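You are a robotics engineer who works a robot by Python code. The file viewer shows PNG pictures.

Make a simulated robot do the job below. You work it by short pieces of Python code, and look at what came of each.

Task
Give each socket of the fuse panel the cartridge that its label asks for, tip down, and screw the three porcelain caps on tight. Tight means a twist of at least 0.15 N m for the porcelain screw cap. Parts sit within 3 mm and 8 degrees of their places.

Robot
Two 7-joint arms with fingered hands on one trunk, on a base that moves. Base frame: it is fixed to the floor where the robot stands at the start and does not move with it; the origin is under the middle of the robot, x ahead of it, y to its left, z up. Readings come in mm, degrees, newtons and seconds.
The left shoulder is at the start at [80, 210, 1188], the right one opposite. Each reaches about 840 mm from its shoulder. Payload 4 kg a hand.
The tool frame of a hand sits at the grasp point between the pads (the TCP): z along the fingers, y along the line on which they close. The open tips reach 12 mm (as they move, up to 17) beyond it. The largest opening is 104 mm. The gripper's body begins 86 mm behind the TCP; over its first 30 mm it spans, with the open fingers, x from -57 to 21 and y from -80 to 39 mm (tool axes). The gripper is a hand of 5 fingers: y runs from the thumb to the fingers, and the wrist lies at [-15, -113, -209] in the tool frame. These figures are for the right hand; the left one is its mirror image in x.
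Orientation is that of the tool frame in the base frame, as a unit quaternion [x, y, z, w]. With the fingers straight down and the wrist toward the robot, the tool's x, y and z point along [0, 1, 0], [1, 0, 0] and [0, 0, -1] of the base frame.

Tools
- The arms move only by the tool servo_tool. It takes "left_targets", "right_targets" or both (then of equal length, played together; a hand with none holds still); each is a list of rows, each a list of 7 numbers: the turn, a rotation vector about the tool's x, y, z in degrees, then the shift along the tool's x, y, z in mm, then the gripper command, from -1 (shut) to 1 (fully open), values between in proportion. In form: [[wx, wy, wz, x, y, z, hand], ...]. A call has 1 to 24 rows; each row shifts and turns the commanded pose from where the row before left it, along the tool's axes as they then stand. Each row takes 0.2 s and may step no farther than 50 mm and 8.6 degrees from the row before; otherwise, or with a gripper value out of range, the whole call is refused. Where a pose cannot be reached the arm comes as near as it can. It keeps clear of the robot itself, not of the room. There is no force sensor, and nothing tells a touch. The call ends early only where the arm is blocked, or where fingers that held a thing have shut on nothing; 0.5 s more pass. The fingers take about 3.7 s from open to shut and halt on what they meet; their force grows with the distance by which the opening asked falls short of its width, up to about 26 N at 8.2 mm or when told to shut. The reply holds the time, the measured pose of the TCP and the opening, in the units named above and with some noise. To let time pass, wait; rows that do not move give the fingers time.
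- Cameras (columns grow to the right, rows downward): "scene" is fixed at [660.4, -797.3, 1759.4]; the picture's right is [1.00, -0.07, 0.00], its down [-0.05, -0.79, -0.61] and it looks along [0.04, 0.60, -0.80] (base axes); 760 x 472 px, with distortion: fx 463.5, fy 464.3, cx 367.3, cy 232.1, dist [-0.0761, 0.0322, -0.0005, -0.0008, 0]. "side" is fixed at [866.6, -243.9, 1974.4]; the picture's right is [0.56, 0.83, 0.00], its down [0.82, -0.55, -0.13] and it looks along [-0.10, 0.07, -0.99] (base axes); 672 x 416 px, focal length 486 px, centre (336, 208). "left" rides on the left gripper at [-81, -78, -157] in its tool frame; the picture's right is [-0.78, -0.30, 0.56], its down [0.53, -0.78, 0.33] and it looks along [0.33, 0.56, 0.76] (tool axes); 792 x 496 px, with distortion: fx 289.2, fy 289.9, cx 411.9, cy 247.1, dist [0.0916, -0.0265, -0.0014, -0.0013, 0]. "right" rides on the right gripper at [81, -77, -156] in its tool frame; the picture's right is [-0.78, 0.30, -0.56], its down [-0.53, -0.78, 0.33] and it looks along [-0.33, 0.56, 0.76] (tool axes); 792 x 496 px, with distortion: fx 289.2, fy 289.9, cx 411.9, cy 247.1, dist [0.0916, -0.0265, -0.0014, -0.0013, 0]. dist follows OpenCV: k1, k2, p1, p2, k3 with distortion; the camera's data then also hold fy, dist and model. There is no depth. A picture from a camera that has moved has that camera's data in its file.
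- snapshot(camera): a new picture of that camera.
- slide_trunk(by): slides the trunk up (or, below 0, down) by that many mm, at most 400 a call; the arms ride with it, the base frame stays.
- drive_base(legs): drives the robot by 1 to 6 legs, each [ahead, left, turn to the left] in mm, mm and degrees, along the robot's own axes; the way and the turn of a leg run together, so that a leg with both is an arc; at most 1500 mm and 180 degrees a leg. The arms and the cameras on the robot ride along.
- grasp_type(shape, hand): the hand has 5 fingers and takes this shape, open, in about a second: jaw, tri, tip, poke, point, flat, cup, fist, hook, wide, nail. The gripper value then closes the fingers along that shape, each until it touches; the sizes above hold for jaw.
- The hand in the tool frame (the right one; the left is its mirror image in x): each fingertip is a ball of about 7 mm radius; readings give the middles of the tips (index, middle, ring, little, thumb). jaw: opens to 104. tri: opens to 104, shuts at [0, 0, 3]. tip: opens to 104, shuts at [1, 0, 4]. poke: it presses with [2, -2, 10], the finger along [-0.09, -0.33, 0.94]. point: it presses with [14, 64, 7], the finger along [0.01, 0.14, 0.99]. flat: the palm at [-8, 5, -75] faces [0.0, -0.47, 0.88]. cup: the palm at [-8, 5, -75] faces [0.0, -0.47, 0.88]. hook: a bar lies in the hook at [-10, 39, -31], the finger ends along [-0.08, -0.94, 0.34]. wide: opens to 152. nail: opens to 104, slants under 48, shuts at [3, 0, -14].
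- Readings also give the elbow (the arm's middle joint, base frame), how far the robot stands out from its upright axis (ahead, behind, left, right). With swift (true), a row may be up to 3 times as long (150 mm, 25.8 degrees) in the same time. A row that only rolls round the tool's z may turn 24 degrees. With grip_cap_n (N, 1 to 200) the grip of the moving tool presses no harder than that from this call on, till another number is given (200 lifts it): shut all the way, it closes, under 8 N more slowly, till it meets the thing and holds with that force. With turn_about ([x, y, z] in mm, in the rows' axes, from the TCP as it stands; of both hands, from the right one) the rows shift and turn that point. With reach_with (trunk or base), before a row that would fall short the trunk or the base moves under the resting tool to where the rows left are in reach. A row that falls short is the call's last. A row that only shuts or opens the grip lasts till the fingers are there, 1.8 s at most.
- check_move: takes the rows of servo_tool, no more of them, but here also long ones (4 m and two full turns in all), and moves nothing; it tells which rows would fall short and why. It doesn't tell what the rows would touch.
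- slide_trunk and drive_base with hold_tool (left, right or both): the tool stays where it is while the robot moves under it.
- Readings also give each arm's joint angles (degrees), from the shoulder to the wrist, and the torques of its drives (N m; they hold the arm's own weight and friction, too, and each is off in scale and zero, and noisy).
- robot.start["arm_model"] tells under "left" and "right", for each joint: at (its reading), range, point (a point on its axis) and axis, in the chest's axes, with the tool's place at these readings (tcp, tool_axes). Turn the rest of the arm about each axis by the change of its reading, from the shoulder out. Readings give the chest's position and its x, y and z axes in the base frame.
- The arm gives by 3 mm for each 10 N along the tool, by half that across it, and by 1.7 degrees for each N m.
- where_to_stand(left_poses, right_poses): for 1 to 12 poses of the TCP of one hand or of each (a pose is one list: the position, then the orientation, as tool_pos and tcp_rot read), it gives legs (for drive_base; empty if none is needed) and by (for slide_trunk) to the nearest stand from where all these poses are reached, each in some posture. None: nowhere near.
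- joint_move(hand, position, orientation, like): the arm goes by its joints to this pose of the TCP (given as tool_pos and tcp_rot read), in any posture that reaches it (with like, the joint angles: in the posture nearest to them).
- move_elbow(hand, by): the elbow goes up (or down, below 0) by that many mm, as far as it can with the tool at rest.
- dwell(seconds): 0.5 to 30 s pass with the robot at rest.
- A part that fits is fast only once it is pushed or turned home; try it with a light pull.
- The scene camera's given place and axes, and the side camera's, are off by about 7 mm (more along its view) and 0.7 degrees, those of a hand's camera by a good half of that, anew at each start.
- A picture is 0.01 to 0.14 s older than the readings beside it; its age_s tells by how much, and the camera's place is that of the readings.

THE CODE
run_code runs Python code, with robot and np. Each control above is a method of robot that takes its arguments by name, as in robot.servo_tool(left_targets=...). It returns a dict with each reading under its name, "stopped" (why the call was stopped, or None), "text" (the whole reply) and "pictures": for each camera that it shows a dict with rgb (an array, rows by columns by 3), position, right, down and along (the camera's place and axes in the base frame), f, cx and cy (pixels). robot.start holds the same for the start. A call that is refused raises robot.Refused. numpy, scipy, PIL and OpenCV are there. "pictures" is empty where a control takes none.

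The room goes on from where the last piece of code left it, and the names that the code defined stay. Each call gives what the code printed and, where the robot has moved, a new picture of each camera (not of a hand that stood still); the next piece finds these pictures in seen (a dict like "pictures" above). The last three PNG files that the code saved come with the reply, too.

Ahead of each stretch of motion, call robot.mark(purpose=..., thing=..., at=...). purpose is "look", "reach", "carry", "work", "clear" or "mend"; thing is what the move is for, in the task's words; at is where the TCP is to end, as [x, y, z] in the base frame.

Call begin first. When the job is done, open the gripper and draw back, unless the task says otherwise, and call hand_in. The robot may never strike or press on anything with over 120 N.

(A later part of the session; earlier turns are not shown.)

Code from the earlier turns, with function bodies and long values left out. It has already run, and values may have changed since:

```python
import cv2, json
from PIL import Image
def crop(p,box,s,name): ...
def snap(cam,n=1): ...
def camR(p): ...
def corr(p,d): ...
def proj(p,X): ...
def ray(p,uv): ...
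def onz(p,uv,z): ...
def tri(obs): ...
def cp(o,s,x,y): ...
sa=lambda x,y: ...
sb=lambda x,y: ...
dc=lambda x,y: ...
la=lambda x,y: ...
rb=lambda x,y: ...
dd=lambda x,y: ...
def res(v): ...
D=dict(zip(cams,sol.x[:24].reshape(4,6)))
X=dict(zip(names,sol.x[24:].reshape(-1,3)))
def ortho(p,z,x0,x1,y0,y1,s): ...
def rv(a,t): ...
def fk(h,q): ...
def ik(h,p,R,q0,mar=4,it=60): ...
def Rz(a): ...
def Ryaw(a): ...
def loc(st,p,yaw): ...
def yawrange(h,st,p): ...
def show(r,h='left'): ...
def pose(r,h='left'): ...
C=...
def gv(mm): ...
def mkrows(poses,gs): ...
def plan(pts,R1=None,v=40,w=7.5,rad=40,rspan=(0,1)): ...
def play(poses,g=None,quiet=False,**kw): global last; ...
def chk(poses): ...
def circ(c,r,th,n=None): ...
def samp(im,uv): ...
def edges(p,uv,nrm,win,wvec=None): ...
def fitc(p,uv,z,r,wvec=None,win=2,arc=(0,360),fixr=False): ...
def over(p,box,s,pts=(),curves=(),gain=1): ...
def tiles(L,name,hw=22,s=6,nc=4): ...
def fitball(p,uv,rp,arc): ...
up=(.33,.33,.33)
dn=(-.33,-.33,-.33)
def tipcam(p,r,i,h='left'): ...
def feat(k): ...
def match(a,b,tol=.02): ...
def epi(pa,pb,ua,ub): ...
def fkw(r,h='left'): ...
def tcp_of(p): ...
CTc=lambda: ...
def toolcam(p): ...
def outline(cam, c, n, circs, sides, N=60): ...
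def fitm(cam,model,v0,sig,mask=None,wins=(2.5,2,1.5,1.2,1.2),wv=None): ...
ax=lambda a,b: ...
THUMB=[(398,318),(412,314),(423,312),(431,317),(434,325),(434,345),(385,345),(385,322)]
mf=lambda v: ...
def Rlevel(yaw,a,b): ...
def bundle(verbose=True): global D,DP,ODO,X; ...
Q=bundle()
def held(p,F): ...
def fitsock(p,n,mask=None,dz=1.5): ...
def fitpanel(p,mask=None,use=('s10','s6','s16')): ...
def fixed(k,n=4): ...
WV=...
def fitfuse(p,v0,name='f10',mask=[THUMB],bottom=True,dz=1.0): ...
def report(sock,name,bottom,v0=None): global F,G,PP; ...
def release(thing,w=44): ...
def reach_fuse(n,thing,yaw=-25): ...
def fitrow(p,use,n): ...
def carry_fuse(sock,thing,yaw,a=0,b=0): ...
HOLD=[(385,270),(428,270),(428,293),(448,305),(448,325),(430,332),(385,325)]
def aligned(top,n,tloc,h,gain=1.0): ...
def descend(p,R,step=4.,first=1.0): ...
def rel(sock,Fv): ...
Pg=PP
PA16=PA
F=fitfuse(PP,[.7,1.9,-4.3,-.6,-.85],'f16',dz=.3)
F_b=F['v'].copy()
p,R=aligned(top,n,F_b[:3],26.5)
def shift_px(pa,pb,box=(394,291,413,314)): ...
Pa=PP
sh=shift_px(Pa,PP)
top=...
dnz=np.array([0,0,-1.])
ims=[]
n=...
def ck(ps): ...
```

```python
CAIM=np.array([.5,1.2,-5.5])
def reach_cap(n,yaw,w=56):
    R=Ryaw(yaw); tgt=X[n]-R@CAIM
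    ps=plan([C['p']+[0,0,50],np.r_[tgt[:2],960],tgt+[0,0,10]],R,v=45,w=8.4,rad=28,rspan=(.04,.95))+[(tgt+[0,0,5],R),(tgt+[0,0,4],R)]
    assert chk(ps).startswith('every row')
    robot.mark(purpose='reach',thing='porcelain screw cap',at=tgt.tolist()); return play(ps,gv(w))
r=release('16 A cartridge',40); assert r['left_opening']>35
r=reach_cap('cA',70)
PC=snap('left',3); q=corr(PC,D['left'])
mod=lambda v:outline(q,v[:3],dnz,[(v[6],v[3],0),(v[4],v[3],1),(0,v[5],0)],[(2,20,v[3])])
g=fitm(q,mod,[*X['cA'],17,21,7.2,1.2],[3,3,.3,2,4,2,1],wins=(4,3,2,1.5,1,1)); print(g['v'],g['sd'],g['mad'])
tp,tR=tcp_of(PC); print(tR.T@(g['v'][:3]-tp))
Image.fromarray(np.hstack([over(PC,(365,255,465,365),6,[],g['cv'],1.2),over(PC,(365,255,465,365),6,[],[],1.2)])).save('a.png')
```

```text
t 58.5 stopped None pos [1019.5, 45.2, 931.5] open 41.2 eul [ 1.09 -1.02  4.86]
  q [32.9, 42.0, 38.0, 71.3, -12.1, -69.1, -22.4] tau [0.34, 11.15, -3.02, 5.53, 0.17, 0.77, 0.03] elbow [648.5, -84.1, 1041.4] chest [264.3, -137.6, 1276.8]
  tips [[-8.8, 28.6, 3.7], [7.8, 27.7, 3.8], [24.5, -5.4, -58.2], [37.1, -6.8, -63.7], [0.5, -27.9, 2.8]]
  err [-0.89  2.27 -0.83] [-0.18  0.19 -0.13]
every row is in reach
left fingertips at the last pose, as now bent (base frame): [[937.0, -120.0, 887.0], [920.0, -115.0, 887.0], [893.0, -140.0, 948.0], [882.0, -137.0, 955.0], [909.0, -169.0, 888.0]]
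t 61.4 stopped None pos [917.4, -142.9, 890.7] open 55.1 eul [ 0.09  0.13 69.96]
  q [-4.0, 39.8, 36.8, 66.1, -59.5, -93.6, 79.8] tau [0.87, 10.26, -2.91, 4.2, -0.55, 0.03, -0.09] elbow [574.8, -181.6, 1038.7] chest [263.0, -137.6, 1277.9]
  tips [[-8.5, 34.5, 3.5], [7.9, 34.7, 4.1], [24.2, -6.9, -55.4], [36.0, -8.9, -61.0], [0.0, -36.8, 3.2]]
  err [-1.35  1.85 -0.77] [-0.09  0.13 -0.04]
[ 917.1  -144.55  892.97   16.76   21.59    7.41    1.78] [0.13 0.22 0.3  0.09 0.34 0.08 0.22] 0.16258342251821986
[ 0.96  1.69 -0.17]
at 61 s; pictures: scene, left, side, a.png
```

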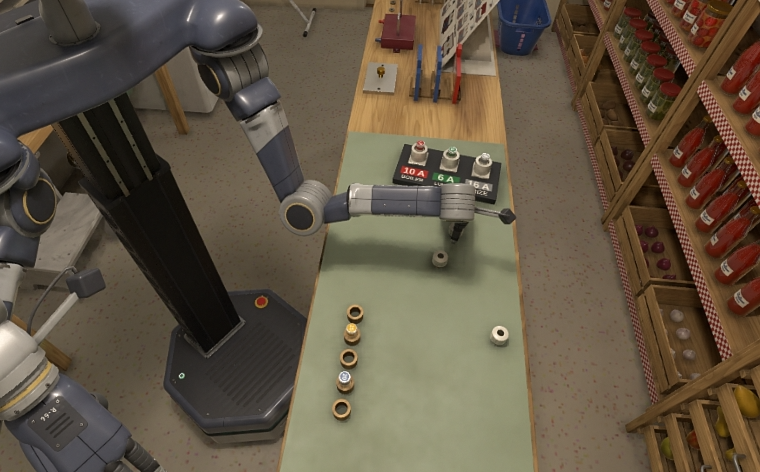

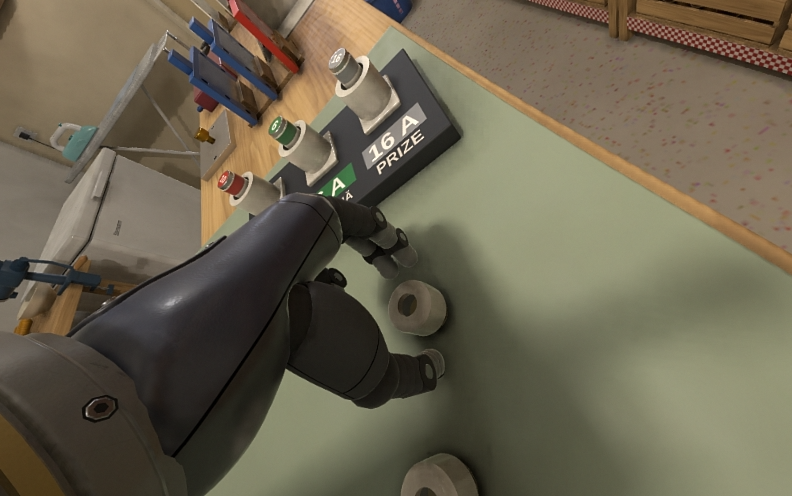

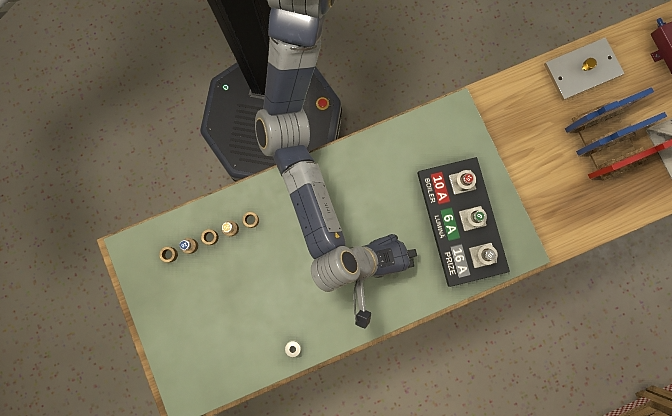

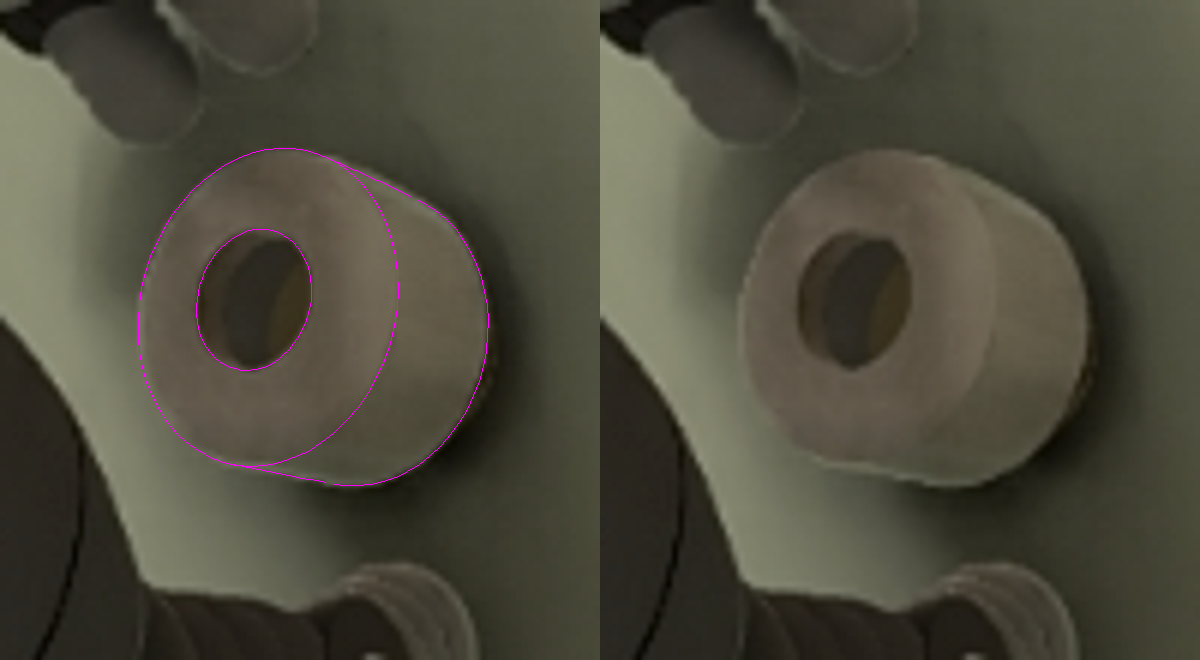

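```python
HAND=[(200,250),(280,192),(340,192),(420,230),(470,400),(200,496)]
G=fitpanel(PC,[HAND]); q=corr(PC,D['left'])
cv=[]
for s in ('s10','s6','s16'): cv+=outline(q,X[s]+G['v']+[0,0,18],dnz,[(0,8.8,0),(15,11,1)],[(4,18,11)])
Image.fromarray(over(PC,(205,35,405,225),6,[],G['cv']+cv)).save('a.png')
g=fitm(q,mod,[*(g['v'][:2]),X['cA'][2]+G['v'][2],17,21.5,7.4,1.6],[3,3,.1,2,4,2,1],wins=(2,1.5,1,1)); print(g['v'],g['sd'],g['mad'],X['cA']+G['v']); print(tR.T@(g['v'][:3]-tp),tp)
```

```text
panel [-1.64 -1.15 -0.35] [0.07 0.31 0.13] 0.1
[ 916.98 -144.31  892.62   16.81   21.68    7.42    1.8 ] [0.08 0.11 0.1  0.08 0.34 0.07 0.22] 0.17116559156321867 [ 917.05 -144.6   892.62]
[1.15 1.88 0.18] [ 917.42 -146.47  892.8 ]
at 61 s; pictures: a.png
```

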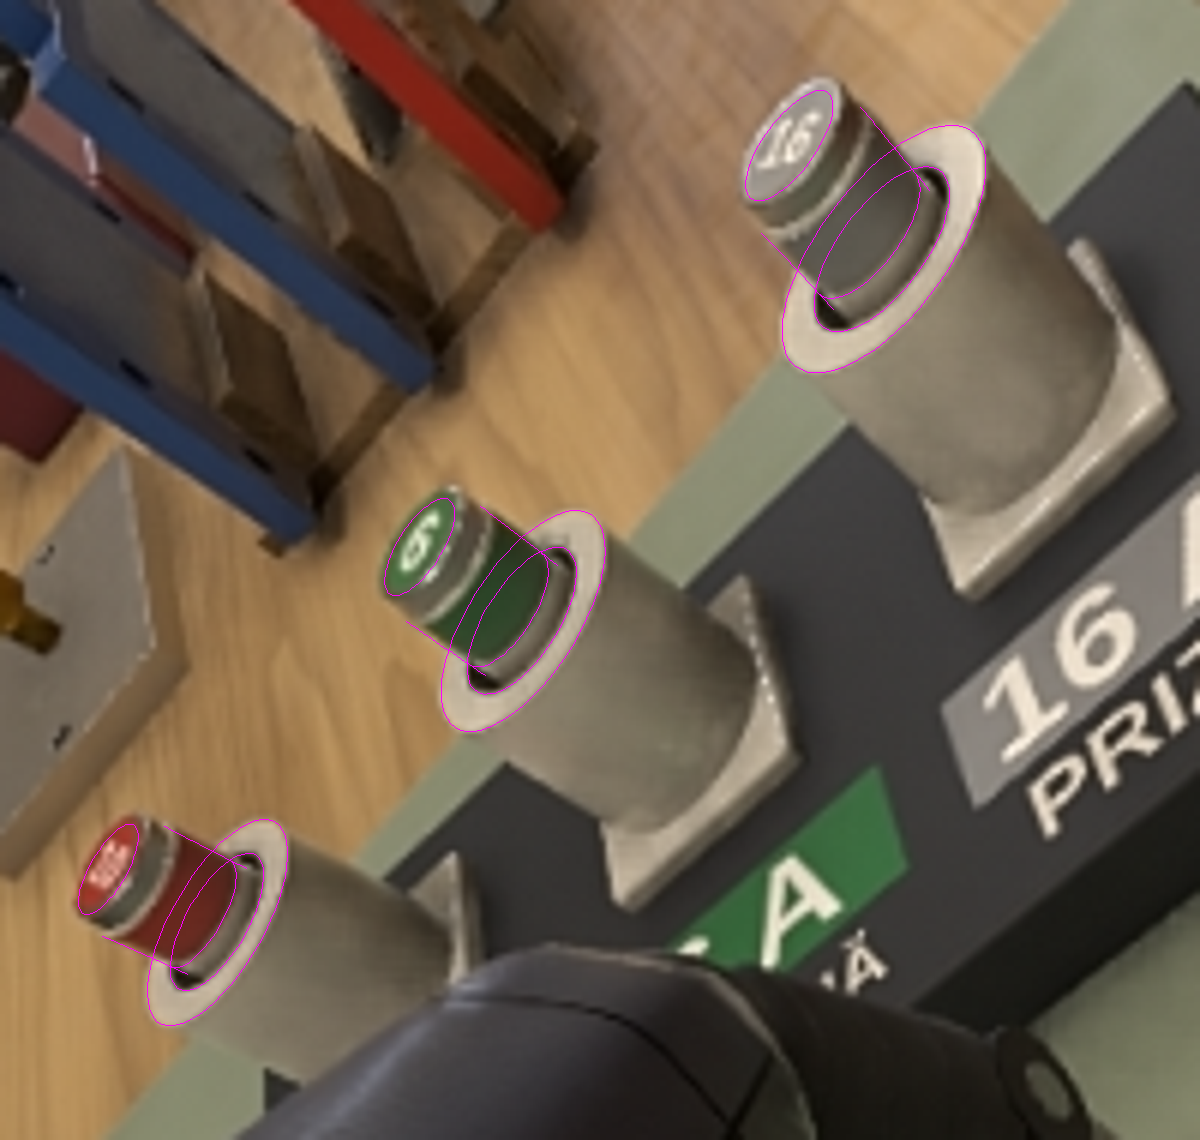

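```python
CAIM=np.array([.7,1.2,-6.2])
CTH=[(398,327),(412,320),(423,318),(433,322),(440,335),(440,360),(385,360),(385,330)]
def capmodel(cam,v): return outline(cam,v[:3],ax(*v[3:5]),[(1.8,v[5],0),(21.7,v[5],1),(0,v[6],0)],[(2.5,21,v[5])])
def fitcap(p,v0,mask=[CTH],dz=.5,wins=(3,2,1.5,1,1)):
    cam=toolcam(p); F=fitm(cam,lambda v:capmodel(cam,v),[*v0[:5],16.85,7.4],[5,5,dz,10,10,.12,.12],mask,wins=wins); print('cap',F['v'],F['sd'],round(F['mad'],2)); return F
K=fitcap(PC,[1.15,1.88,.18,0,0],None); print(np.degrees(held(PC,K)[1][:2]))
tgt=C['p']+C['R']@(K['v'][:3]-CAIM)
robot.mark(purpose='reach',thing='porcelain screw cap',at=tgt.tolist())
r=play([((C['p']+2*tgt)/3,C['R']),(tgt,C['R']),(tgt,C['R'])],[gv(50),gv(45),-1],grip_cap_n=18)
PD=snap('left',3); K=fitcap(PD,[*CAIM,0,0],dz=1); c,n=held(PD,K); G=fitpanel(PD,[HAND]); print(c-G['v']-X['cA'],np.degrees(n[:2]))
Image.fromarray(np.hstack([over(PD,(365,255,465,365),6,[],K['cv'],1.2),over(PD,(365,255,465,365),6,[],[],1.2)])).save('a.png')
```

```text
cap [ 1.21  1.98  0.29 -0.22 -0.46 16.83  7.43] [0.25 0.23 0.45 0.45 0.42 0.07 0.07] 0.19
[-0.09 -0.63]
t 63.8 stopped None pos [918.2, -142.1, 885.1] open 21.9 eul [ 0.09  0.13 69.85]
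  q [-3.8, 39.3, 37.0, 65.6, -59.2, -92.8, 80.3] tau [1.22, 9.16, -2.73, 4.76, -0.69, 0.01, 0.03] elbow [575.3, -179.0, 1032.8] chest [263.0, -137.5, 1277.9]
  tips [[-8.9, 14.8, 3.9], [7.8, 14.2, 3.6], [24.2, -7.3, -60.3], [36.4, -6.5, -66.3], [-0.4, -26.1, 2.6]]
  err [-0.34  1.74  0.12] [-0.09  0.13 -0.15]
cap [  1.12   0.78  -5.76  -1.58 -12.03  16.83   7.34] [0.45 0.41 0.78 0.62 0.91 0.1  0.1 ] 0.28
panel [-0.64  0.22 -1.84] [0.07 0.31 0.12] 0.1
[-0.67  0.86 -0.33] [ -2.75 -11.89]
at 64 s; pictures: scene, left, side, a.png
```

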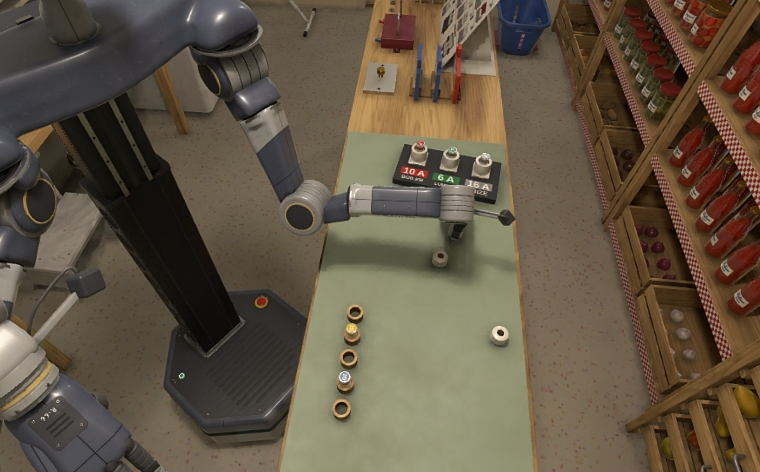

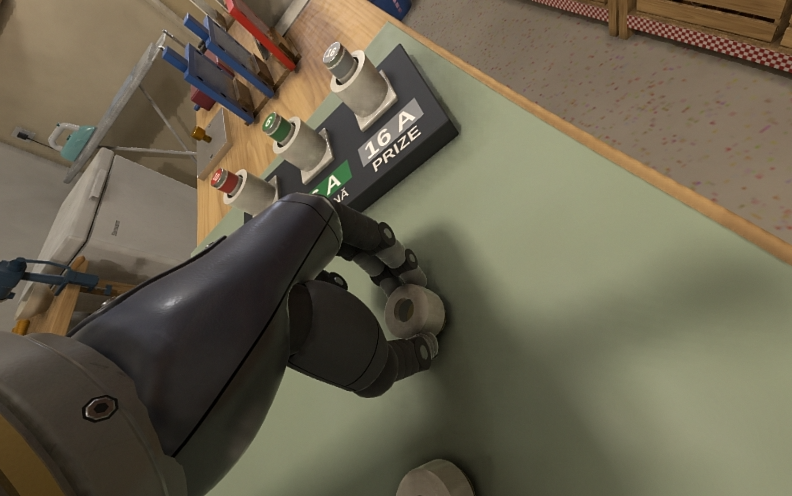

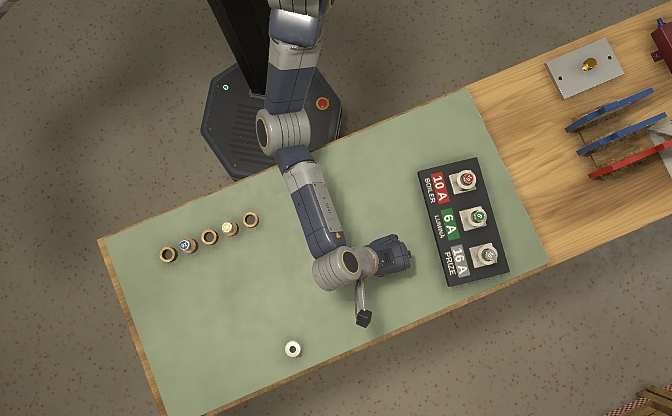

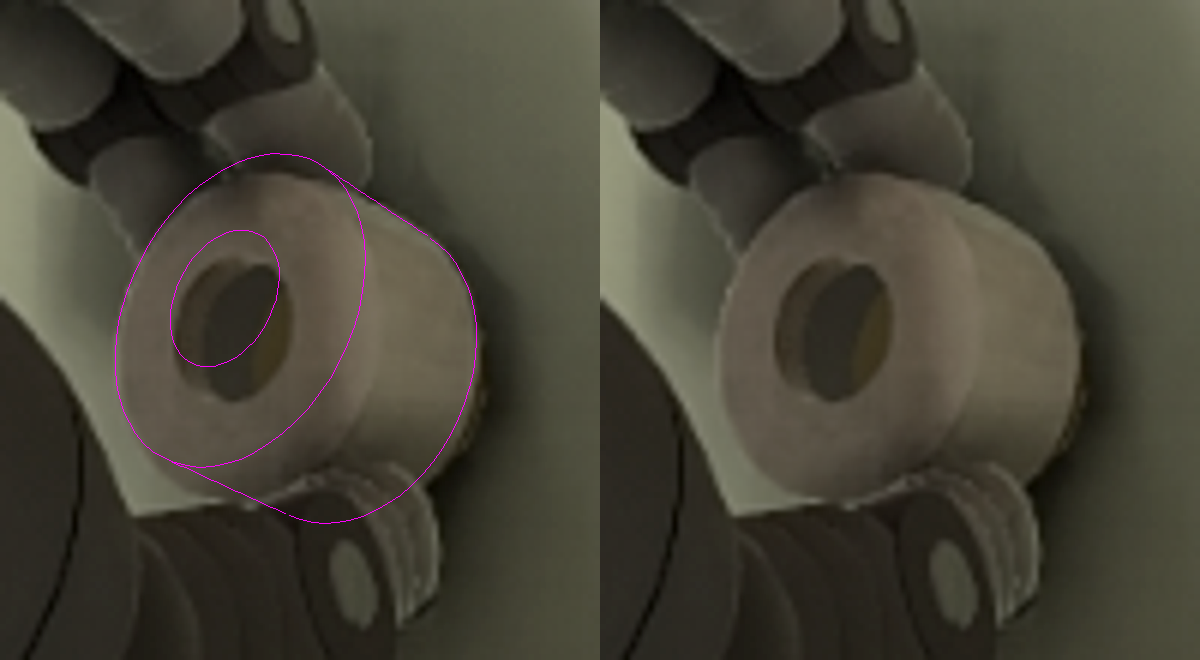

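```python
CTH=[(398,340),(412,335),(423,331),(433,331),(440,340),(440,365),(385,365),(385,340)]
K=fitcap(PD,[.7,-3.5,-6,0,0],[CTH],dz=.7); c,n=held(PD,K); print(c-G['v']-X['cA'],np.degrees(n[:2]))
Image.fromarray(np.hstack([over(PD,(365,255,465,365),6,[],K['cv'],1.2),over(PD,(365,255,465,365),6,[K['e']],[],1.2)])).save('a.png')
for y in (130,150,170):
    ps=plan([C['p']+[0,0,95],X['s10']+[0,0,75],X['s10']+[0,0,50]],Ryaw(y),v=45,w=8.4,rad=30,rspan=(.08,.95))
    print(y,len(ps),ck(ps[1::2]+[(X['s10']+[0,0,18],Ryaw(a)) for a in np.linspace(y,-150,8)]))
st=(263,-137.5,-43.75,1277.9); qq=np.array(last['left_joint angles'])
for y in range(150,-181,-15):
    qq,ok=ik('left',*loc(st,X['s10']+[0,0,18],y),qq)
    if y%30==0: print(y,ok,qq.round())
```

```text
cap [ 1.17 -2.82 -5.77 -1.26  0.63 16.77  7.44] [0.32 0.28 0.56 0.44 0.56 0.08 0.07] 0.21
[-1.94 -2.5  -0.31] [1.29 0.02]
130 10 every row is in reach

150 13 every row is in reach

170 16 every row is in reach

150 True [  27.   59.   61.   56.  -82. -111.  113.]
120 True [ 15.  52.  62.  72. -82. -97.  84.]
90 True [  6.  44.  66.  88. -72. -83.  55.]
60 True [  1.  37.  71. 100. -50. -74.  21.]
30 True [  8.  31.  71. 105. -22. -77. -14.]
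0 True [ 24.  30.  64. 101.  -1. -89. -47.]
-30 True [  41.   35.   53.   90.    9. -104.  -75.]
-60 True [  74.   36.    7.   75.   35. -111.  -83.]
-90 True [  92.   49.  -34.   59.   63. -111.  -98.]
-120 True [  91.   64.  -64.   46.   84. -111. -122.]
-150 True [  84.   75.  -90.   39.   99. -111. -148.]
-180 False [  81.   79. -100.   47.   96. -111. -168.]
at 64 s; pictures: scene, side, a.png
```

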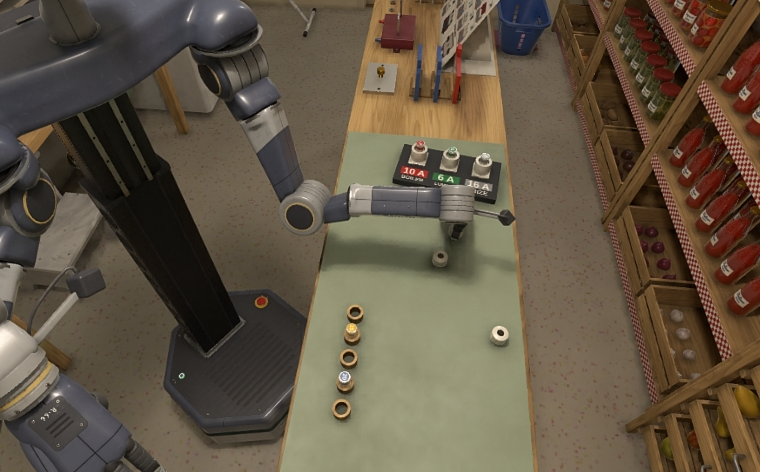

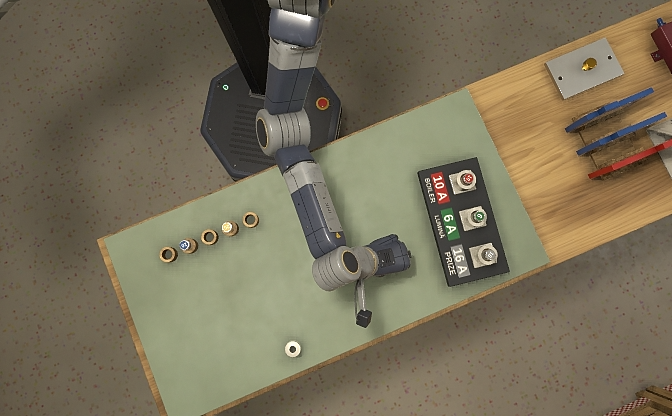

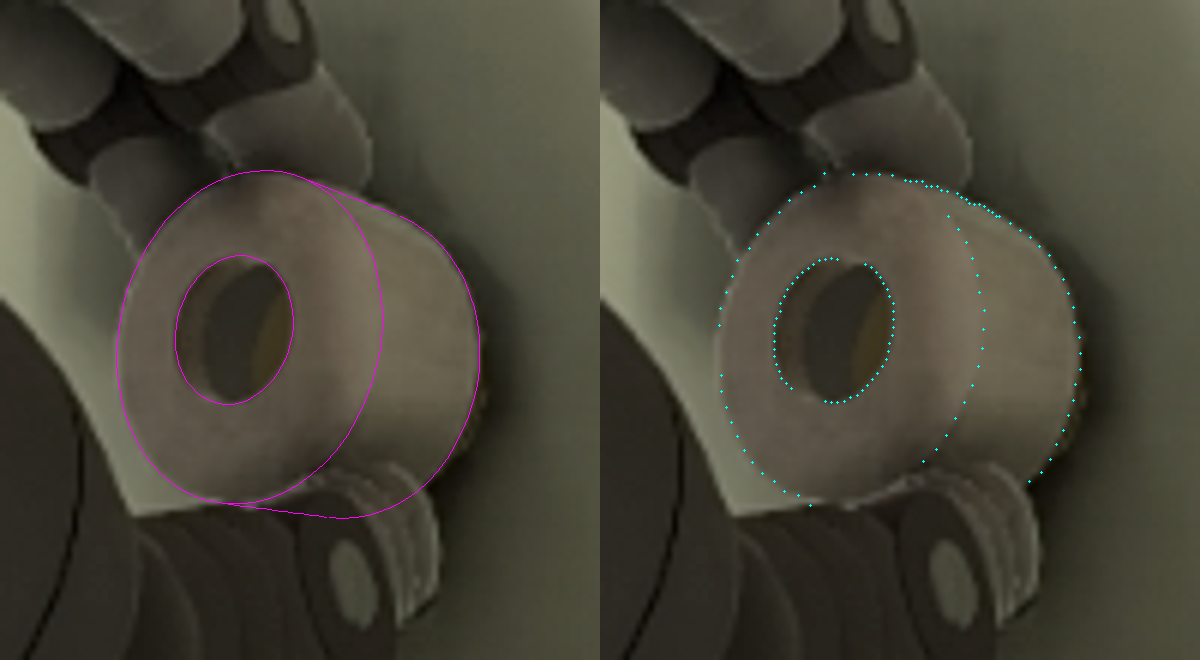

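```python
def carry_cap(sock,yaw):
    R=Rlevel(yaw,*(K['v'][3:5]*.7)); tgt=X[sock]+[0,0,57]-R@K['v'][:3]; p0=C['p'].copy()
    ps=plan([p0+[0,0,100],tgt+[0,0,32],tgt+[0,0,6]],R,v=42,w=8.4,rad=40,rspan=(.06,.96))+[(tgt+[0,0,2],R),(tgt,R)]
    for p,_ in ps:
        for s in ('s10','s6','s16'):
            if np.linalg.norm((p-X[s])[:2])<50: assert p[2]>X[s][2]+(50 if s==sock else 62),(p,s)
    assert chk(ps).startswith('every row')
    robot.mark(purpose='carry',thing='porcelain screw cap',at=(tgt-[0,0,30]).tolist()); return play(ps)
def capmask(K,p):
    pts=np.concatenate(K['cv']); c=pts.mean(0); h=cv2.convexHull(pts.astype('f4'))[:,0]; return (c+(h-c)*1.08).tolist()
FING=[(370,250),(420,245),(430,275),(430,292),(385,300)]
def caprep(sock,dz=.5,img=True,v0=None):
    global K,G,PP
    PP=snap('left',3); K=fitcap(PP,K['v'] if v0 is None else v0,[CTH],dz=dz); c,n=held(PP,K); G=fitpanel2(PP,[CTH,FING,capmask(K,PP),BODY])
    top=c-X[sock]-G['v'][:3]; print('  top',top,'tilt',np.degrees(n[:2]),'sleeve end',top+31.3*n)
    if img: Image.fromarray(np.hstack([over(PP,(375,260,495,370),5,[G['e']],K['cv'],1.1),over(PP,(375,260,495,370),5,[],[],1.1)])).save('a.png')
    return top,n
BODY=[(0,325),(70,325),(280,190),(340,190),(395,225),(395,300),(395,400),(360,402),(290,372),(195,496),(0,496)]
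CAPPED=set()
def fitpanel2(p,mask):
    q=corr(p,D['left']); th=np.linspace(0,2*np.pi,72); mask=list(mask)
    for s in ('s10','s6','s16'):
        o=outline(q,X[s]+[0,0,23 if s in CAPPED else 18],dnz,[(0,18,0),(22,18,0)] if s in CAPPED else [(0,12.5,0),(18,12,0)],[])
        mask.append(cv2.convexHull(np.concatenate(o).astype('f4'))[:,0].tolist())
    use=[s for s in ('s10','s6','s16') if np.degrees(np.arccos(((X[s]-q['position'])/np.linalg.norm(X[s]-q['position']))@q['along']))<58]
    mod=lambda v:[proj(q,circ(X[n]+v,rr,th)) for n in use for rr in (21.05,14)]
    G=fitm(q,mod,[0,0,0],[3,3,2],mask,wins=(5,4,3,2,1.2,1.2),wv={i:(dn if i%2==0 else up) for i in range(6)}); print('panel',G['v'],G['sd'],round(G['mad'],2),len(G['e'])); return G
r=carry_cap('s10',140)
top,n=caprep('s10')
Image.fromarray(over(PP,(0,0,792,496),1.6,[G['e']])).save('b.png')
```

```text
every row is in reach
left fingertips at the last pose, as now bent (base frame): [[855.0, 123.0, 966.0], [844.0, 110.0, 966.0], [850.0, 85.0, 1030.0], [843.0, 76.0, 1037.0], [880.0, 91.0, 967.0]]
t 66.8 stopped None pos [859.8, 108.1, 968.2] open 20.0 eul [  1.12   0.24 139.95]
  q [20.7, 64.9, 71.4, 64.6, -95.7, -102.7, 97.8] tau [0.83, 11.67, -5.62, 2.22, -0.7, -0.42, 0.09] elbow [704.6, -161.0, 1143.9] chest [264.5, -136.9, 1277.1]
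  tips [[-7.8, 14.6, 3.9], [7.7, 14.6, 5.0], [24.7, -3.4, -66.2], [36.8, -6.1, -70.5], [-0.4, -26.1, 2.6]]
  err [-0.9   2.95 -2.95] [-0.05  0.31 -0.05]
cap [ 0.97 -3.09 -5.52 -0.65 -0.66 16.73  7.42] [0.26 0.22 0.44 0.5  0.61 0.07 0.07] 0.18
panel [-0.91 -2.09 -0.7 ] [0.06 0.08 0.23] 0.19 141
  top [-0.22  3.33 55.63] tilt [ 0.36 -0.9 ] sleeve end [-0.02  2.84 24.33]
at 67 s; pictures: scene, left, side, a.png, b.png
```

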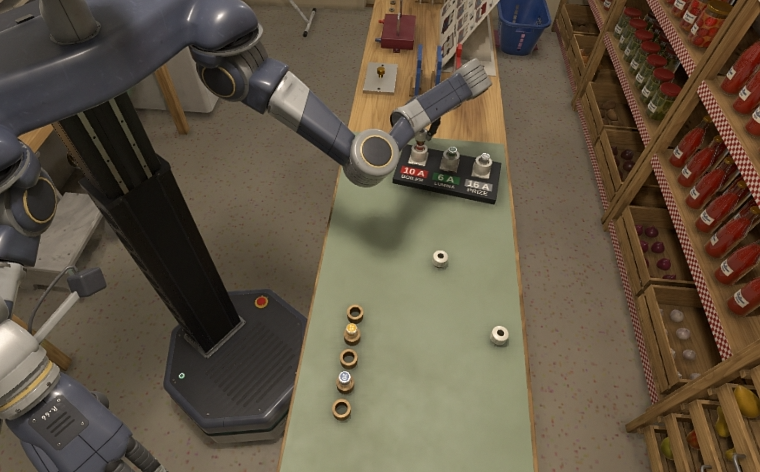

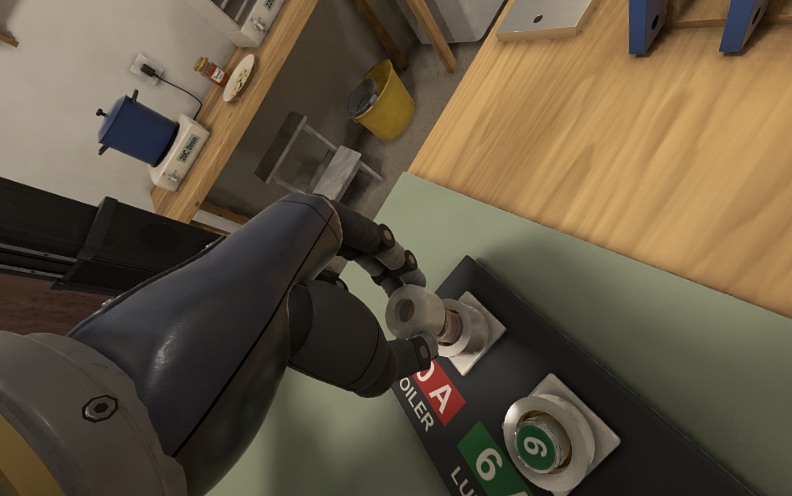

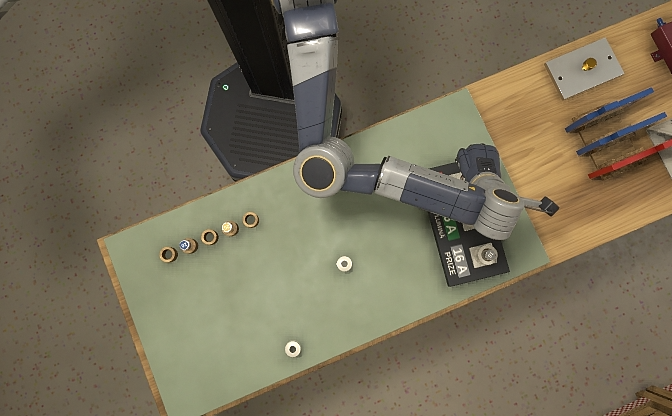

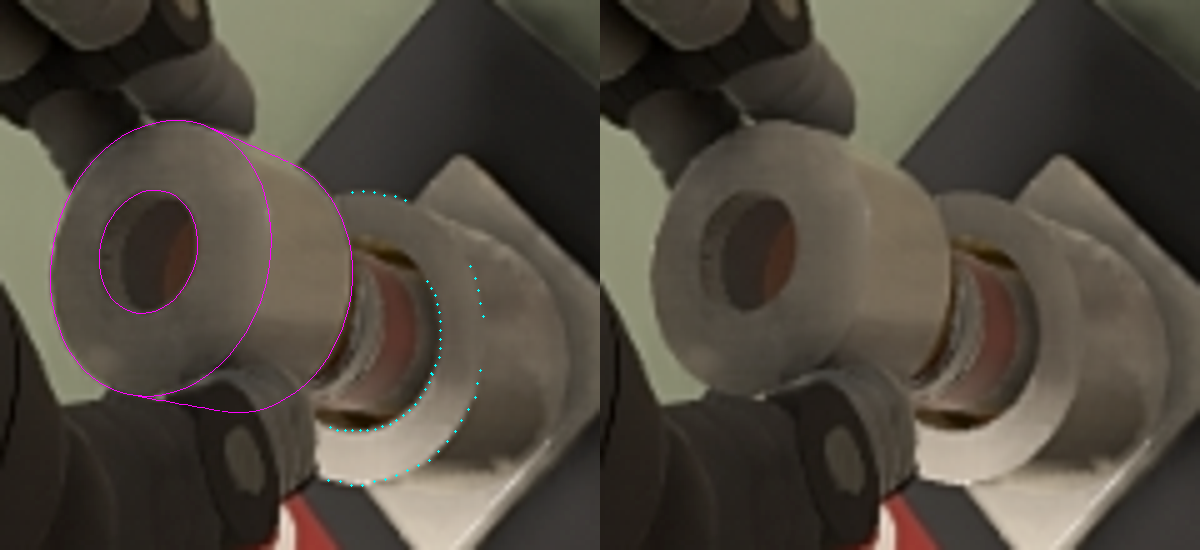

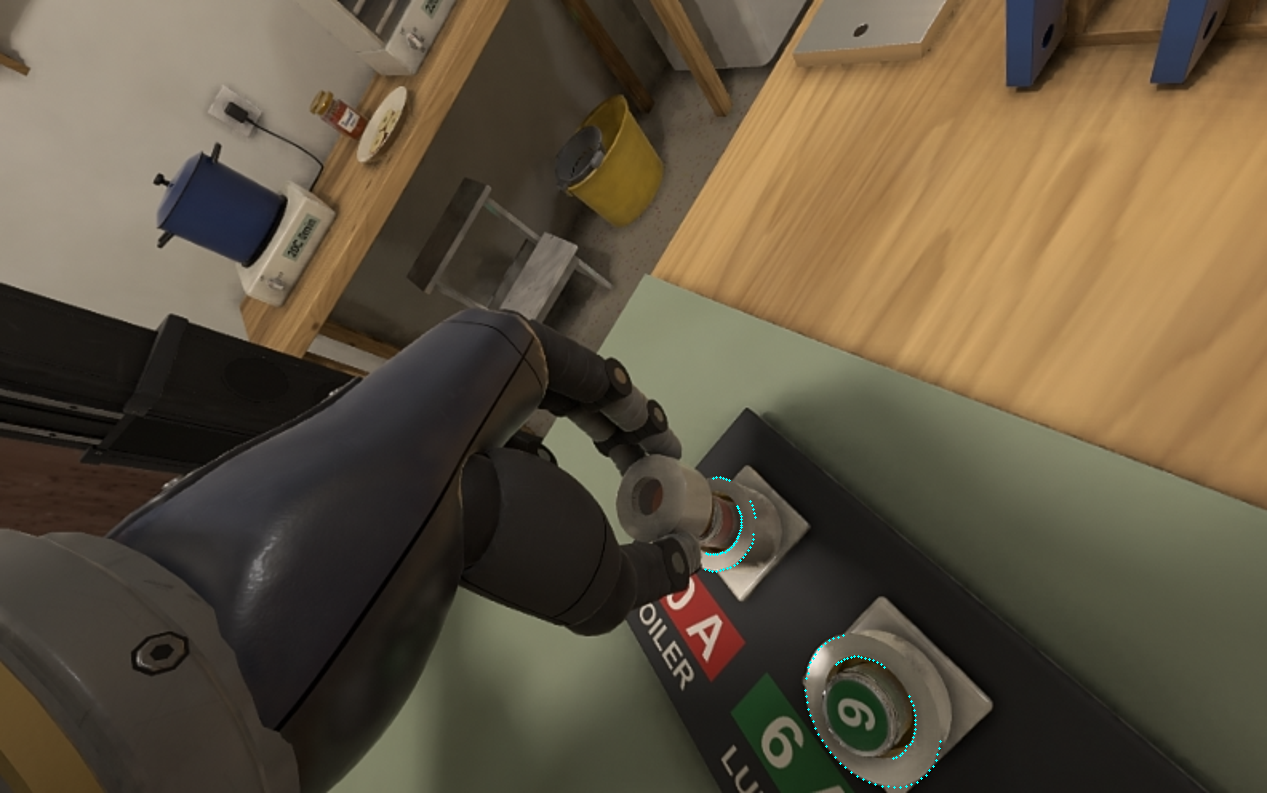

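```python
def cap_to(top,n,h,gain=.6,step=2.5,first=1.):
    loc_=K['v'][:3]+25*ax(*K['v'][3:5]); e=top+25*n
    p,R=aligned(e,n,loc_,h-25,gain); return play(descend(p,R,step=step,first=first))
r=cap_to(top,n,51.5)
top,n=caprep('s10')
```

```text
t 67.7 stopped None pos [859.8, 104.9, 966.4] open 20.0 eul [  0.52  -0.24 139.9 ]
  q [20.3, 64.5, 71.2, 64.0, -95.5, -102.7, 99.0] tau [1.26, 10.67, -5.09, 1.82, -0.63, -0.32, 0.05] elbow [702.3, -161.9, 1141.3] chest [264.5, -137.1, 1277.1]
  tips [[-7.8, 14.6, 3.9], [7.7, 14.6, 5.0], [24.7, -3.4, -66.2], [36.8, -6.1, -70.5], [-0.4, -26.1, 2.6]]
  err [-1.04  2.88 -0.65] [ 0.18  0.08 -0.1 ]
cap [ 1.1  -3.   -5.32 -0.74  0.02 16.76  7.43] [0.26 0.22 0.44 0.46 0.58 0.08 0.07] 0.2
panel [-1.05 -0.91 -1.24] [0.08 0.07 0.27] 0.2 142
  top [ 1.5  -0.31 52.45] tilt [-0.08  0.22] sleeve end [ 1.46 -0.19 21.15]
at 68 s; pictures: scene, left, side, a.png
```

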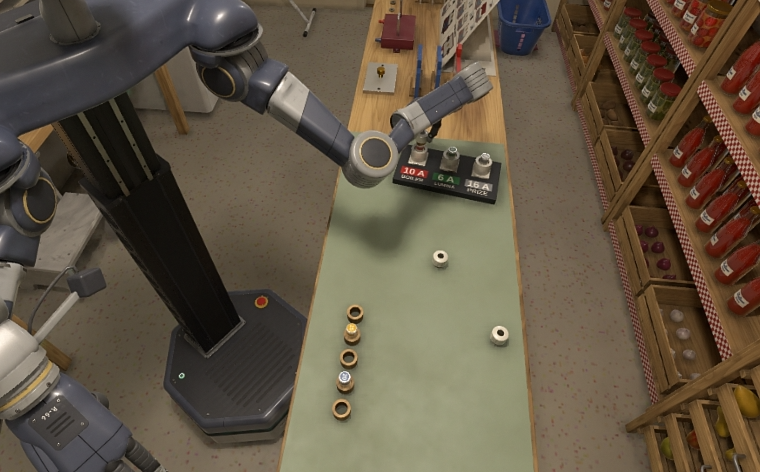

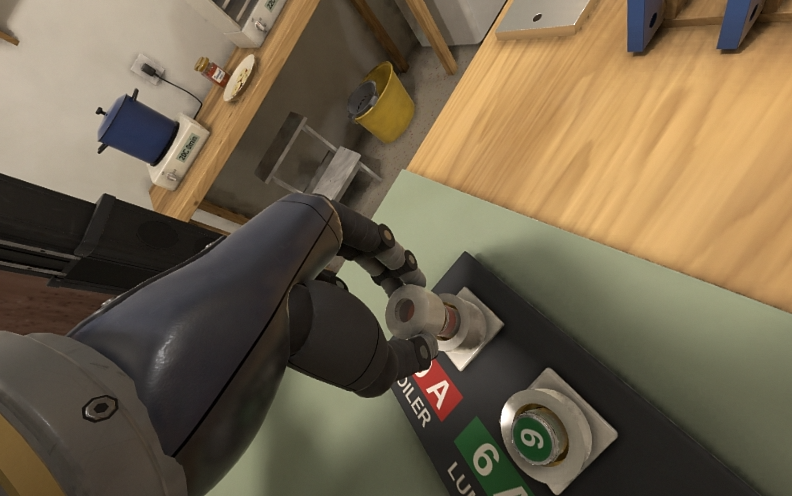

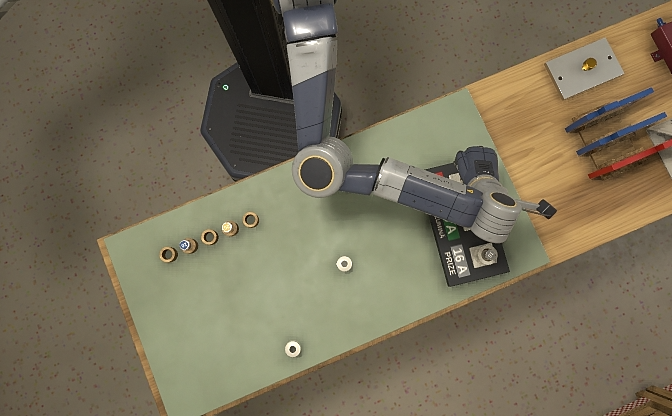

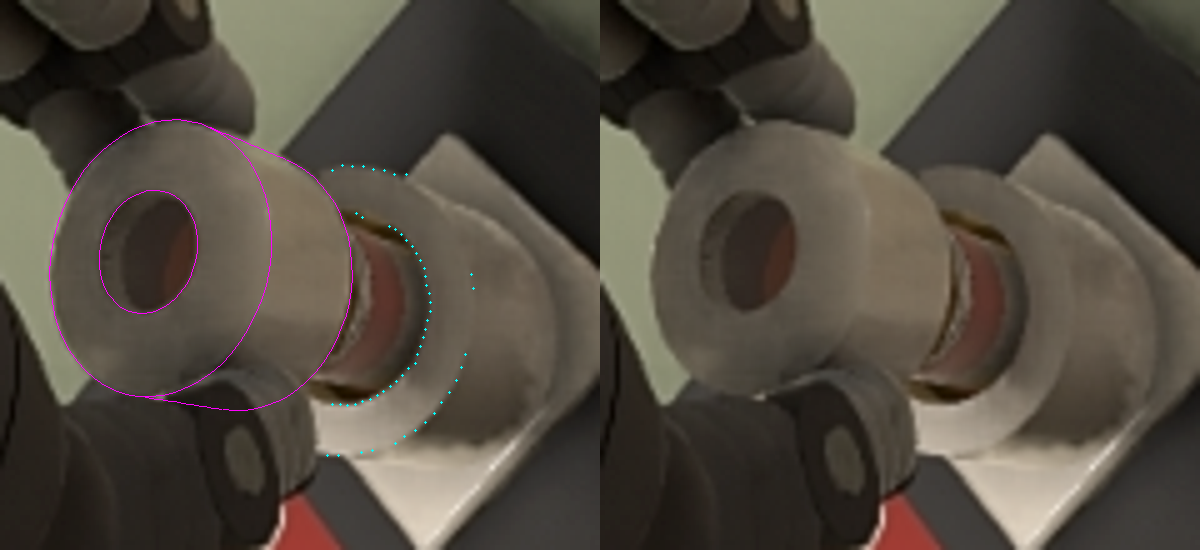

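```python
Pa=PP
r=cap_to(top-[.25,0,0],n,44.5,gain=0,step=2,first=.5)
top,n=caprep('s10'); print(shift_px(Pa,PP,(388,292,425,332)))
```

```text
t 69.1 stopped None pos [857.9, 104.5, 959.3] open 20.0 eul [  0.47  -0.35 140.05]
  q [20.2, 63.8, 71.4, 63.9, -95.0, -102.3, 99.6] tau [1.16, 9.93, -3.95, 0.98, -0.01, -0.25, 0.06] elbow [701.7, -160.0, 1141.6] chest [262.8, -137.0, 1278.0]
  tips [[-7.8, 14.6, 3.9], [7.4, 15.0, 4.0], [24.7, -3.4, -66.2], [36.8, -6.1, -70.5], [-0.4, -26.1, 2.6]]
  err [-1.72  2.27  0.2 ] [0.28 0.13 0.05]
cap [ 1.9  -2.93 -5.23 -3.28  0.32 16.78  7.47] [0.25 0.22 0.44 0.43 0.53 0.07 0.07] 0.17
panel [ 0.52 -1.34 -0.23] [0.06 0.07 0.22] 0.11 138
  top [-1.11 -0.85 47.12] tilt [1.36 2.56] sleeve end [-0.36  0.55 15.86]
(array([-0.6,  0.2]), 0.97)
at 69 s; pictures: scene, left, side, a.png
```

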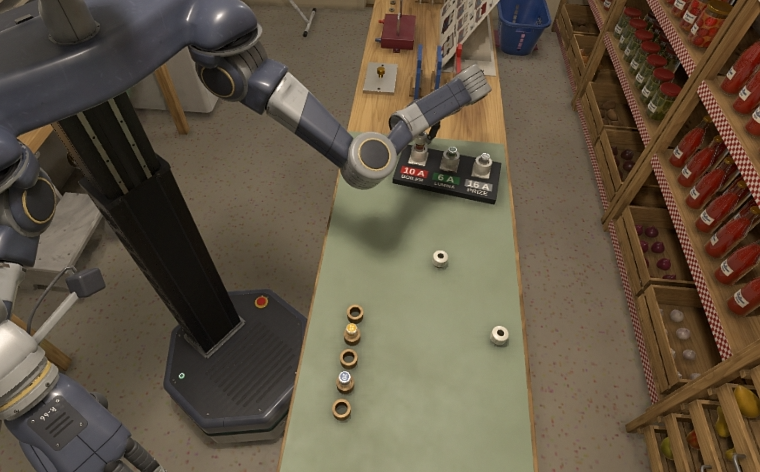

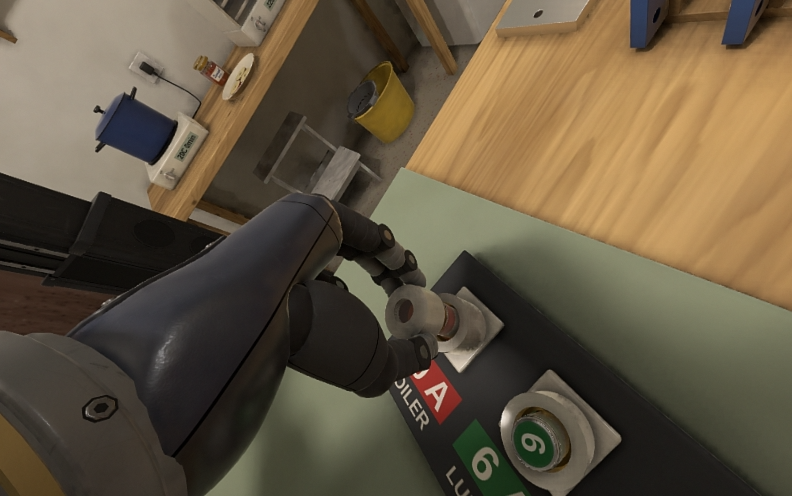

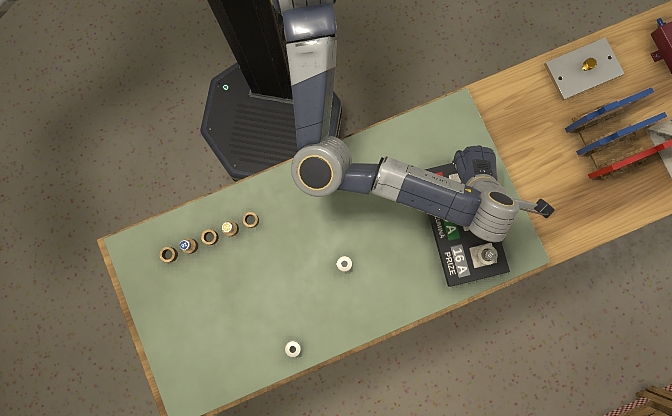

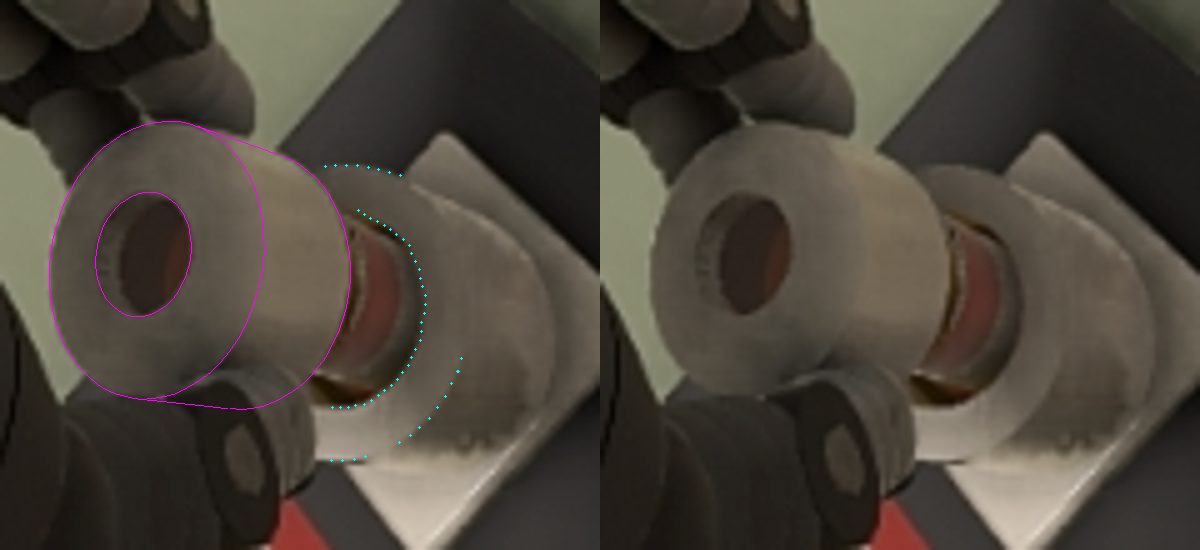

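```python
Pk=PP; Gk=G; Kk=K
for p,s,nm,mk in [(Pg,'s10','f10',[THUMB,HOLD,BODY]),(PC,'s10','f10',[HAND]),(PC,'s6','f6',[HAND]),(Pk,'s6','f6',[BODY,CTH,FING,capmask(K,PP)]),(PC,'s16','f16',[HAND])]:
    g=fitpanel2(p,mk); q=corr(p,D['left']); c0=X[s]+g['v']+[0,0,18]
    f=fitc(q,proj(q,c0)[0],c0[2],8.85,WV[nm][0],win=2.5); print(s,f['c']-c0,f['r'],f['mad'])
ims=[]
for p in (Pa,Pk):
    g=fitpanel2(p,[BODY,CTH,FING,capmask(K,PP)]); q=corr(p,D['left']); c0=X['s10']+g['v']+[0,0,18]; k=fitcap(p,K['v'],[CTH])
    cv=outline(q,c0,dnz,[(0,10.5,1),(4.5,11,1),(15,11,1)],[(4,18,11)]); cv2=outline(toolcam(p),k['v'][:3],ax(*k['v'][3:5]),[(31.3,13.3,1)],[])
    ims.append(np.vstack([over(p,(430,292,472,340),14,cv2,cv,1.6),over(p,(430,292,472,340),14,[],[],1.6)]))
Image.fromarray(np.hstack(ims)).save('a.png')
```

```text
panel [-1.05  0.3  -1.61] [0.06 0.07 0.13] 0.1 205
s10 [0.51 0.43 0.  ] 8.968074145461987 0.04697705251254192
panel [-1.64 -1.16 -0.35] [0.06 0.29 0.12] 0.1 310
s10 [0.26 0.65 0.  ] 8.922097994240731 0.40523126703386136
panel [-1.64 -1.16 -0.35] [0.06 0.29 0.12] 0.1 310
s6 [0.39 1.01 0.  ] 9.389189660662575 0.19735525263373077
panel [ 0.52 -1.34 -0.23] [0.06 0.07 0.22] 0.11 138
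s6 [0.43 0.18 0.  ] 8.966801006310387 0.04193931407028195
panel [-1.64 -1.16 -0.35] [0.06 0.29 0.12] 0.1 310
s16 [0.67 0.06 0.  ] 8.162033025828512 0.1654481151111069
panel [-1.05 -0.91 -1.24] [0.08 0.07 0.27] 0.2 142
cap [ 1.24 -2.89 -5.07 -0.81 -0.04 16.78  7.43] [0.26 0.22 0.44 0.46 0.57 0.08 0.07] 0.19
Traceback (most recent call last):
  File "code50", line 10, in <module>
    ims.append(np.vstack([over(p,(430,292,472,340),14,cv2,cv,1.6),over(p,(430,292,472,340),14,[],[],1.6)]))
                          ~~~~^^^^^^^^^^^^^^^^^^^^^^^^^^^^^^^^^^^
  File "code10", line 29, in over
    for u in np.atleast_2d(e): cv2.circle(im,tuple(((u-box[:2])*s).round().astype(int).tolist()),1,(0,255,255),-1)
                               ^^^^^^^^^^
AttributeError: 'list' object has no attribute 'circle'
at 69 s; pictures: none, as the robot has not moved
```

```python
import cv2
ims=[]
for p in (Pa,Pk):
    g=fitpanel2(p,[BODY,CTH,FING,capmask(K,PP)]); q=corr(p,D['left']); c0=X['s10']+g['v']+[.5,.4,18]; k=fitcap(p,K['v'],[CTH])
    cva=outline(q,c0,dnz,[(0,10.5,1),(4.5,11,1),(15,11,1)],[(4,18,11)]); cvb=outline(toolcam(p),k['v'][:3],ax(*k['v'][3:5]),[(31.3,13.3,1)],[])
    ims.append(np.vstack([over(p,(430,292,472,340),14,cvb,cva,1.6),over(p,(430,292,472,340),14,[],[],1.6)]))
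Image.fromarray(np.hstack(ims)).save('a.png')
crop(snap('scene',4),(400,115,450,175),14,'b.png')
```

```text
panel [-1.05 -0.91 -1.24] [0.08 0.07 0.27] 0.2 142
cap [ 1.24 -2.89 -5.07 -0.81 -0.04 16.78  7.43] [0.26 0.22 0.44 0.46 0.57 0.08 0.07] 0.19
panel [ 0.52 -1.34 -0.23] [0.06 0.07 0.22] 0.11 138
cap [ 1.94 -2.89 -5.16 -3.28  0.3  16.79  7.48] [0.25 0.22 0.44 0.43 0.53 0.07 0.07] 0.18
at 69 s; pictures: a.png, b.png
```

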